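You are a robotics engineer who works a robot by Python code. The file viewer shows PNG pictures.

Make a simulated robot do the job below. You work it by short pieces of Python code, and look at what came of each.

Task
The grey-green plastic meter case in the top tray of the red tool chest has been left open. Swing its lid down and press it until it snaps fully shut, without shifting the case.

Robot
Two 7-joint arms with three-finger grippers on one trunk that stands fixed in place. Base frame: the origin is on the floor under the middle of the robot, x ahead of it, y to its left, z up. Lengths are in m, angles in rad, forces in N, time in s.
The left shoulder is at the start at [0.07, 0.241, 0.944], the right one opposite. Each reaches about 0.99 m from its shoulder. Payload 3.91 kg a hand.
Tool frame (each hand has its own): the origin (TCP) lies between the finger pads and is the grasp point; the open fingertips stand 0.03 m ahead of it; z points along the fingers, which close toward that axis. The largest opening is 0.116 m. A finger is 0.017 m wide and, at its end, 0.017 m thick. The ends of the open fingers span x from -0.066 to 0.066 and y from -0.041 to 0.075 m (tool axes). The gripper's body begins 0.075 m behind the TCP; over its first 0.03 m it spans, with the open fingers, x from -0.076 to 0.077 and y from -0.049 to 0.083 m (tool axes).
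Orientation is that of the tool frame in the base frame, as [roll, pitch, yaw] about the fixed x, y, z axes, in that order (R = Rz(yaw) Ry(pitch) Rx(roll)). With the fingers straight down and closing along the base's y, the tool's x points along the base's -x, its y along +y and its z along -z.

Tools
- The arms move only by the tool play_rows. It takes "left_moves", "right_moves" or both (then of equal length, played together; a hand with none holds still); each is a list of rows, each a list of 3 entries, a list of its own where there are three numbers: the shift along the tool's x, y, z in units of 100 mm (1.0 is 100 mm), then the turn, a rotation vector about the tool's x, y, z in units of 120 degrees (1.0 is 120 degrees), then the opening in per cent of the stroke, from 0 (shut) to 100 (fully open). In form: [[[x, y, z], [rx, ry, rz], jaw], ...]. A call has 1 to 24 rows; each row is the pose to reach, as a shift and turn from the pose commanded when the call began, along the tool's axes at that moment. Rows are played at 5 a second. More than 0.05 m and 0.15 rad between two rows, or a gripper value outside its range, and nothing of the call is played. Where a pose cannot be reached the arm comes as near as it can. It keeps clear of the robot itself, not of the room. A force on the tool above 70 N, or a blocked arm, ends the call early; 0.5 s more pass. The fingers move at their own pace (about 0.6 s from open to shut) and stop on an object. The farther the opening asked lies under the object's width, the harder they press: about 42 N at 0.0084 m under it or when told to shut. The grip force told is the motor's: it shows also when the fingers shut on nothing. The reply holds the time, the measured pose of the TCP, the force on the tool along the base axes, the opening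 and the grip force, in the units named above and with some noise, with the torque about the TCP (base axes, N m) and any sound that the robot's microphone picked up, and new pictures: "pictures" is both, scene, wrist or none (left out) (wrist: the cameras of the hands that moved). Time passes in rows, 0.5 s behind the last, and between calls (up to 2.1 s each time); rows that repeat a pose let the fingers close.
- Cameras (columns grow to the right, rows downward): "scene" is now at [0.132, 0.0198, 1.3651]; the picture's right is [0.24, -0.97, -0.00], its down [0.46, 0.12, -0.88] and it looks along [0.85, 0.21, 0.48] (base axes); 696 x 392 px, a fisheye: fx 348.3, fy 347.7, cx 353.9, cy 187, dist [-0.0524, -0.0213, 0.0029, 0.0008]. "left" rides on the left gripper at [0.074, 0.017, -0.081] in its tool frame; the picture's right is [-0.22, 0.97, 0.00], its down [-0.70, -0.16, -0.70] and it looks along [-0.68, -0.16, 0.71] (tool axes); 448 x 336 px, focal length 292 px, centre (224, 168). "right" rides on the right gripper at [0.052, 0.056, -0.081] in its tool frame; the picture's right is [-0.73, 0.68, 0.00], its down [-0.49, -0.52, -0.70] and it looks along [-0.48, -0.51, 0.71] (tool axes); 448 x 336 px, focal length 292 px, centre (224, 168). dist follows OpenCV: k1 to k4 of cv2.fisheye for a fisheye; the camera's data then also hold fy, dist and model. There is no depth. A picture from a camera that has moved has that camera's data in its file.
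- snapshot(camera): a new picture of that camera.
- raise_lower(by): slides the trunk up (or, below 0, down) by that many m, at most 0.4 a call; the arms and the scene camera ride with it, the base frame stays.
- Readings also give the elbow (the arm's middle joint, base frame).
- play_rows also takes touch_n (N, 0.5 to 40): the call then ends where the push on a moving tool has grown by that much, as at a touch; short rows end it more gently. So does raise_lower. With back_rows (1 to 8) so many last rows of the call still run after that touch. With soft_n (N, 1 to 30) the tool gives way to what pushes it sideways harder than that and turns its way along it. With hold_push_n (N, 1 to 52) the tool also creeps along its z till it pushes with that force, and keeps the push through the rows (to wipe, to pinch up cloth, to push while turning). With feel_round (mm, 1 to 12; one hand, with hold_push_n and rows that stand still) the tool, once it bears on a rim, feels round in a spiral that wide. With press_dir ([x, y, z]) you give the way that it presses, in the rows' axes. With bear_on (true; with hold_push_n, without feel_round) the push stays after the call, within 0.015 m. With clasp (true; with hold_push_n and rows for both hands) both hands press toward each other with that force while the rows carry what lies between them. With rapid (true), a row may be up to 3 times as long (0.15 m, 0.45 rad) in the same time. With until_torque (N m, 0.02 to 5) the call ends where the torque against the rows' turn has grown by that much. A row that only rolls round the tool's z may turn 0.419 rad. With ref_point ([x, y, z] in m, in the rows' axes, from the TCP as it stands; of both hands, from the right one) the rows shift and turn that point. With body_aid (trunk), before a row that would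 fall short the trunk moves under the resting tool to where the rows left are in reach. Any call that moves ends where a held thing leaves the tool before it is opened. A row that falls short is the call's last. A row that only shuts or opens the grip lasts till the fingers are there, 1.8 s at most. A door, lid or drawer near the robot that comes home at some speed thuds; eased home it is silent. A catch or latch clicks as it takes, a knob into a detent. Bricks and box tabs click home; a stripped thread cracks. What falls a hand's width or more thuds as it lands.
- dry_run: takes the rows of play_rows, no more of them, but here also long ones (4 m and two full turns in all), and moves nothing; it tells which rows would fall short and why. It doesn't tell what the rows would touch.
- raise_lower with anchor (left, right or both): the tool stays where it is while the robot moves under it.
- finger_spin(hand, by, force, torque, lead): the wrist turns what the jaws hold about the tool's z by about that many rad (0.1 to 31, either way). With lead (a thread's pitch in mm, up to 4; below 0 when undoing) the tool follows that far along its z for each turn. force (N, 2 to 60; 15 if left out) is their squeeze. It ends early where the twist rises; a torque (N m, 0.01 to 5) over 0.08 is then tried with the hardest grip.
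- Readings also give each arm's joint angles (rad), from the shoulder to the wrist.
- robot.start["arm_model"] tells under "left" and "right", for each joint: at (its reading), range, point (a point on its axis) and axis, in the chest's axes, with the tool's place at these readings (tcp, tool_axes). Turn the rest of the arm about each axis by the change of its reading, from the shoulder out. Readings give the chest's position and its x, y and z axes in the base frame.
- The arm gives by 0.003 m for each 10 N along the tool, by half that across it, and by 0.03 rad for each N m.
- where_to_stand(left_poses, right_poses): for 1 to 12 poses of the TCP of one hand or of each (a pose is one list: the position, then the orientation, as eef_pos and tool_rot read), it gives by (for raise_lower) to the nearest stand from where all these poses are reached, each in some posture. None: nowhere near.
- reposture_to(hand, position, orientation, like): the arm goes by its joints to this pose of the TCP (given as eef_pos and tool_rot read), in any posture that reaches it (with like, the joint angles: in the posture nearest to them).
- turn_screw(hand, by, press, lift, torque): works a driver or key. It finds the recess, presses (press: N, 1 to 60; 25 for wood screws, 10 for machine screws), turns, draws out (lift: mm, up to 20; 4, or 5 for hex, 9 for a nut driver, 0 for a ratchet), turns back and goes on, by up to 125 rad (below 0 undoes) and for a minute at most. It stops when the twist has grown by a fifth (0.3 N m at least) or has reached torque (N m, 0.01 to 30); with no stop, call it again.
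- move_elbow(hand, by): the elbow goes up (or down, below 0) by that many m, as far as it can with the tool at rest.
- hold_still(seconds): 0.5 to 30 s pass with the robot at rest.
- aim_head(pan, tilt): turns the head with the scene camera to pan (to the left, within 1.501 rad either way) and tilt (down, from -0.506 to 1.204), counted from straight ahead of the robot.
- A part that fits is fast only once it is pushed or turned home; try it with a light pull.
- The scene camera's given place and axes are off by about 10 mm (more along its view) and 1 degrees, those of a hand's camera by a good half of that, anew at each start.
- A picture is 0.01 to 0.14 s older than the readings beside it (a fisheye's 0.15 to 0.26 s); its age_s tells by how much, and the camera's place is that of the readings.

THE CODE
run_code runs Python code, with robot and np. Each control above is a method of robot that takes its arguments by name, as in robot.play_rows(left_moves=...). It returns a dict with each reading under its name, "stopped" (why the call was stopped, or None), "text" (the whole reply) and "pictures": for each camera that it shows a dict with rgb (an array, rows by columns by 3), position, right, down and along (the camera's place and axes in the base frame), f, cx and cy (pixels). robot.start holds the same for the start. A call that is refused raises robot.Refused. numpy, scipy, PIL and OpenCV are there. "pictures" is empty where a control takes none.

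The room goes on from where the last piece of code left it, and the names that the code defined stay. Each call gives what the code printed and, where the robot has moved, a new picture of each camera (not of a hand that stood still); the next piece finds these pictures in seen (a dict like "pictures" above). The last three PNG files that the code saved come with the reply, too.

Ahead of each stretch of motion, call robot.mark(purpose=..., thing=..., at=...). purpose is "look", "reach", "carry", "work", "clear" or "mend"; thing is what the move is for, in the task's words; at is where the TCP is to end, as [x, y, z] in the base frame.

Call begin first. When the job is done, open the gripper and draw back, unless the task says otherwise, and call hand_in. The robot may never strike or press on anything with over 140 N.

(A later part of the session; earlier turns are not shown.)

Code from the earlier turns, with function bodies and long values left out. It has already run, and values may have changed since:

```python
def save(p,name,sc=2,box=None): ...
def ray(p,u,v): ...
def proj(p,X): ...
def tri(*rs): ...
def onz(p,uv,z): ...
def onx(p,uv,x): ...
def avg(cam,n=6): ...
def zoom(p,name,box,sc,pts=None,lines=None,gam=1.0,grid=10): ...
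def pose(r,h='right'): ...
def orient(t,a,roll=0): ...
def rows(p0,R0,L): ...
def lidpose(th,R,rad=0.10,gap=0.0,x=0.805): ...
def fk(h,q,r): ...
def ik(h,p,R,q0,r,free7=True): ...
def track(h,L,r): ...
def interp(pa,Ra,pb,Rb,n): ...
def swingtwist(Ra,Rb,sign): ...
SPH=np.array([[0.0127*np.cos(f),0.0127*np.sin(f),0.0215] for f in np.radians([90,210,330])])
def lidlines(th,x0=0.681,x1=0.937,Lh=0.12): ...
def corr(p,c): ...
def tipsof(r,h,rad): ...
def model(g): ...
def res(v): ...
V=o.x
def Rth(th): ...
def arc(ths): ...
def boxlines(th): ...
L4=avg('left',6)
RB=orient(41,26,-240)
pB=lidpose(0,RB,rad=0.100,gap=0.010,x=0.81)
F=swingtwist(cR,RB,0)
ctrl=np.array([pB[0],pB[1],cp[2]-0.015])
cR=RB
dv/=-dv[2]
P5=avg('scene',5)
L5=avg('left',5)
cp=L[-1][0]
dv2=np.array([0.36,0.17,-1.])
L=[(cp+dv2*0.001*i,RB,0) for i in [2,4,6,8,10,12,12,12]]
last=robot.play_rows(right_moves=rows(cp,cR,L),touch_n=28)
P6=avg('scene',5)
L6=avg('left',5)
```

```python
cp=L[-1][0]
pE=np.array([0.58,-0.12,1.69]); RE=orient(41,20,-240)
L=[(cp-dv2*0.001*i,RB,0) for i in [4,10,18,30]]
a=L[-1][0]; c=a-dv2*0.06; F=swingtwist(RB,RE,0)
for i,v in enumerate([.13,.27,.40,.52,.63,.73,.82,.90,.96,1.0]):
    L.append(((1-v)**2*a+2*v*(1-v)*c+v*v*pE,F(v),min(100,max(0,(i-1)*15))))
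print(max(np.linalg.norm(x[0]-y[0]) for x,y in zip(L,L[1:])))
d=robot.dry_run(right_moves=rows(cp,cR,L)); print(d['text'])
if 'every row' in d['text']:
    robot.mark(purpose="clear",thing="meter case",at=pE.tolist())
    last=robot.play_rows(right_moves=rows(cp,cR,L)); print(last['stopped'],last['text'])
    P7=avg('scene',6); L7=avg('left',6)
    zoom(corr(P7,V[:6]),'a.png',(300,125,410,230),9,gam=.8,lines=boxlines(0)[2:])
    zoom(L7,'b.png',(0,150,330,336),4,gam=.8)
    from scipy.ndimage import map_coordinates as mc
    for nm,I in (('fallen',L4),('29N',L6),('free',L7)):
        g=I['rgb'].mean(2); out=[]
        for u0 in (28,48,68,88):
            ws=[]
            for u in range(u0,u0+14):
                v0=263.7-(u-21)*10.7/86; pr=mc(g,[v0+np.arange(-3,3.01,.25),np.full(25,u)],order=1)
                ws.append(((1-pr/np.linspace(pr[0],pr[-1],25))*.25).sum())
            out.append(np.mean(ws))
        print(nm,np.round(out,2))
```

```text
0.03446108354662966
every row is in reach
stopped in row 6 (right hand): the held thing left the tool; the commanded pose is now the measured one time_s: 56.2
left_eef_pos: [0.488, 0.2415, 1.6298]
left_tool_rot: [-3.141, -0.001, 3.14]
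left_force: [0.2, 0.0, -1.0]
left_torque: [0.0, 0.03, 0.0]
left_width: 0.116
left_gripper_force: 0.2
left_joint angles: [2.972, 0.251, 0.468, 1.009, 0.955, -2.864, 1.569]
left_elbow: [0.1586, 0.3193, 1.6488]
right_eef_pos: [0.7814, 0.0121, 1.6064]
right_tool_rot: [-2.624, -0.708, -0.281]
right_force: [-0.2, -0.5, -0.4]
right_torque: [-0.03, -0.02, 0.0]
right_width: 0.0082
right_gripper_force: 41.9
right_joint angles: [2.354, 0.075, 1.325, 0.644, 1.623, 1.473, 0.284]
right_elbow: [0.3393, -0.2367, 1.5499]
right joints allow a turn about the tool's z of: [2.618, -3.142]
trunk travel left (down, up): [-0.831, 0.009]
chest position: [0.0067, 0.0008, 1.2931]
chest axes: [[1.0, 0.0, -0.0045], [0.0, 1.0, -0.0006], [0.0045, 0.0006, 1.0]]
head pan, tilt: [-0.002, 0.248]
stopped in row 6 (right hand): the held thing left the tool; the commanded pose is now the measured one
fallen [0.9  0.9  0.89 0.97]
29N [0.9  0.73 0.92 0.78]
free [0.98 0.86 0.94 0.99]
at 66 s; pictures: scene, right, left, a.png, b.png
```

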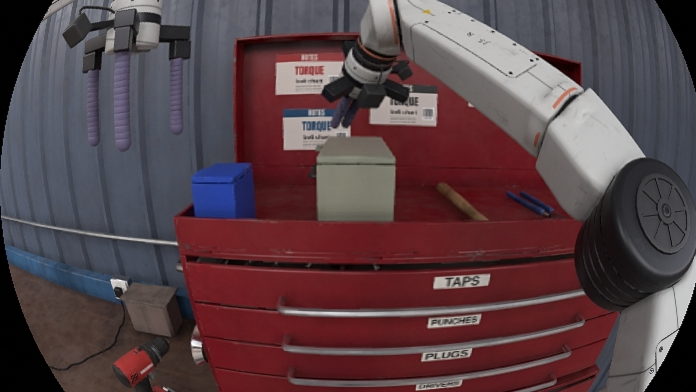

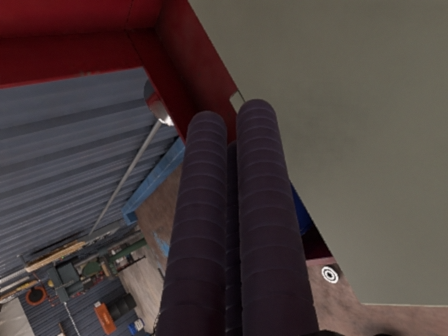

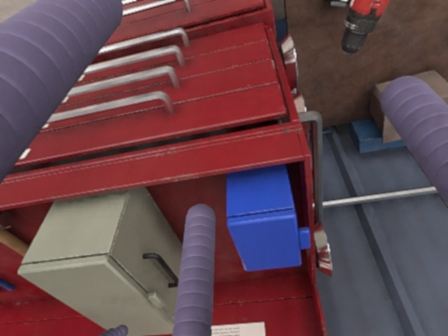

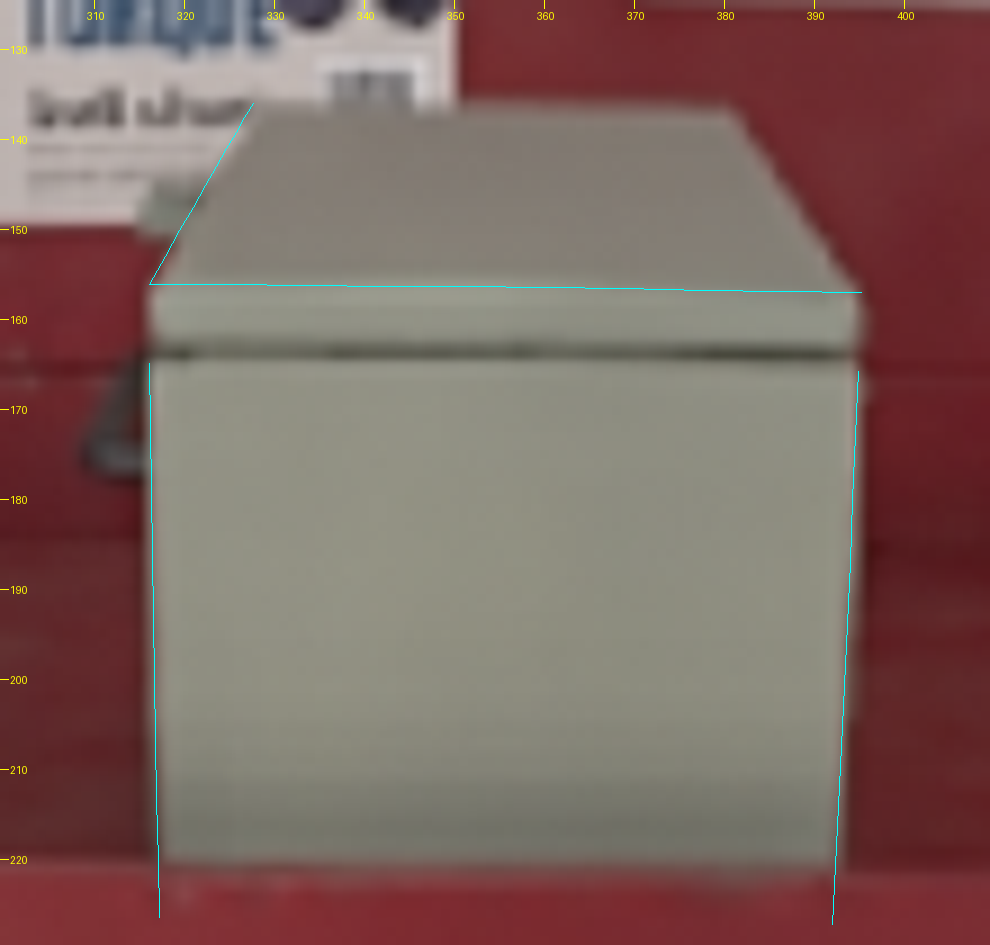

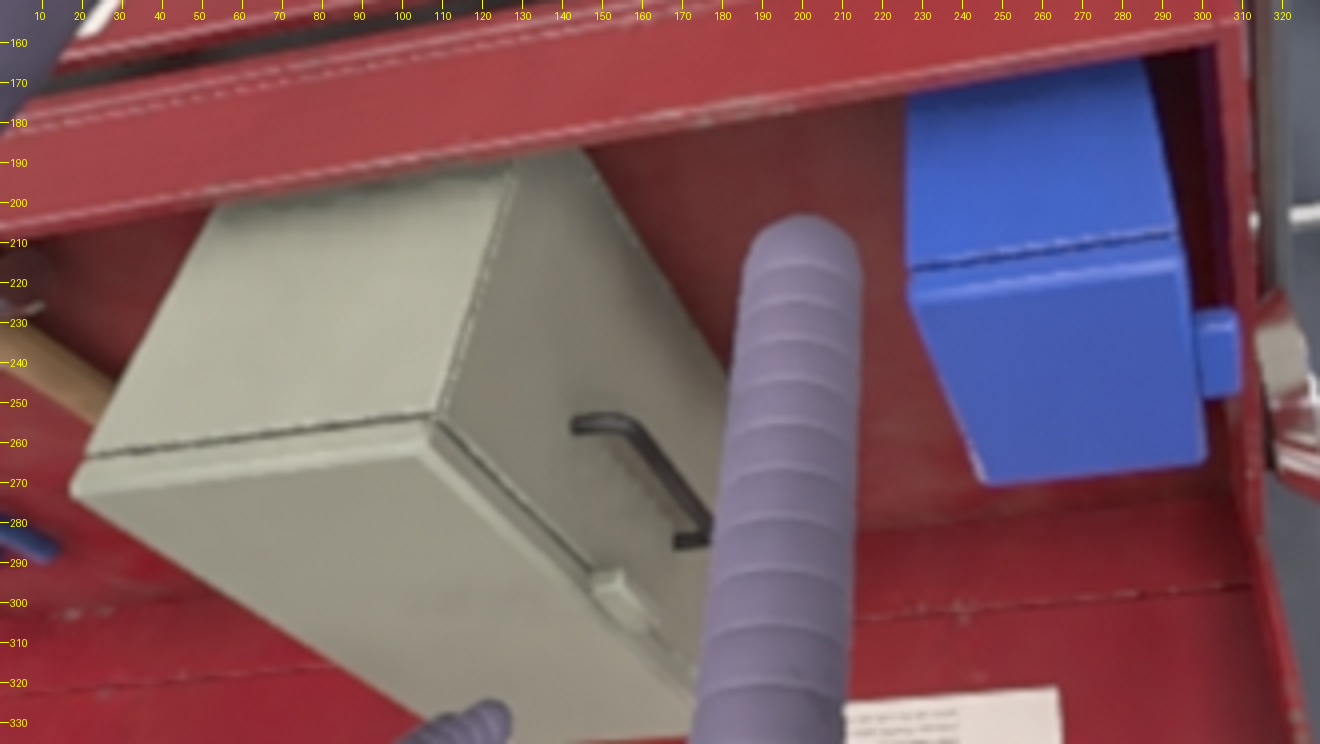

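```python
cp,cR=pose(last); c=cp-dv2*0.035; F=swingtwist(cR,RE,0); L=[]
for i,v in enumerate([.13,.29,.45,.59,.71,.82,.90,.96,1.0]):
    L.append(((1-v)**2*cp+2*v*(1-v)*c+v*v*pE,F(v),min(100,10+i*15)))
robot.mark(purpose="clear",thing="meter case",at=pE.tolist())
last=robot.play_rows(right_moves=rows(cp,cR,L)); print(last['stopped'],last['text'])
P8=avg('scene',4)
zoom(corr(P8,V[:6]),'a.png',(170,110,570,240),3,gam=.8,lines=boxlines(0)[2:],grid=20)
```

```text
None time_s: 69.9
left_eef_pos: [0.4866, 0.2417, 1.6307]
left_tool_rot: [-3.141, -0.001, 3.14]
left_force: [0.3, -0.5, -0.5]
left_torque: [0.04, 0.02, -0.03]
left_width: 0.116
left_gripper_force: 0.1
left_joint angles: [2.969, 0.251, 0.468, 1.007, 0.953, -2.862, 1.567]
left_elbow: [0.1612, 0.321, 1.6464]
right_eef_pos: [0.5757, -0.1203, 1.691]
right_tool_rot: [-2.614, -0.714, -0.379]
right_force: [-0.4, -0.3, 0.4]
right_torque: [-0.02, 0.02, 0.01]
right_width: 0.1155
right_gripper_force: 0.0
right_joint angles: [2.747, 0.552, 1.304, 1.295, 1.564, 1.686, 0.469]
right_elbow: [0.2034, -0.4088, 1.5976]
right joints allow a turn about the tool's z of: [2.443, -3.316]
trunk travel left (down, up): [-0.831, 0.009]
chest position: [0.0036, -0.0001, 1.2932]
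chest axes: [[1.0, 0.0, -0.0031], [0.0, 1.0, 0.0], [0.0031, 0.0, 1.0]]
head pan, tilt: [-0.002, 0.248]
at 70 s; pictures: scene, right, a.png
```

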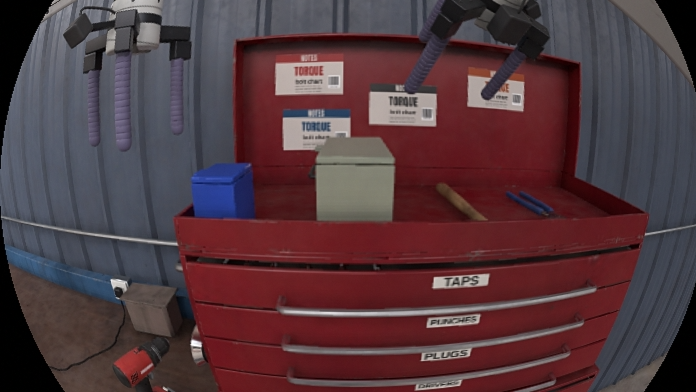

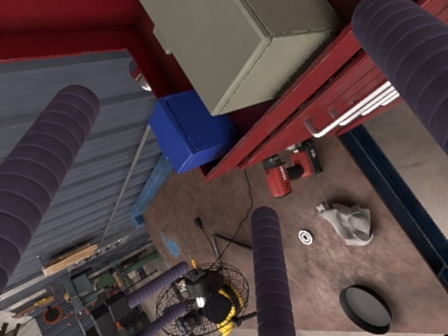

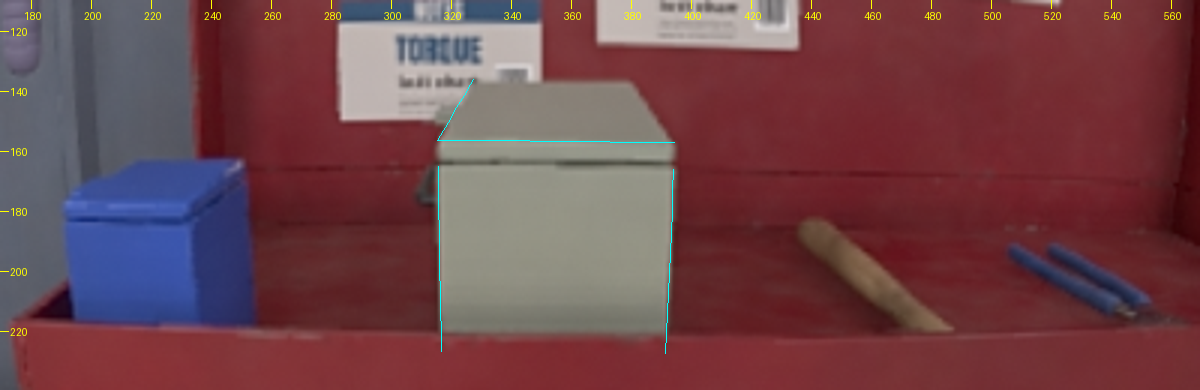

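Request:
hand_in()

```text
Handed in.
```

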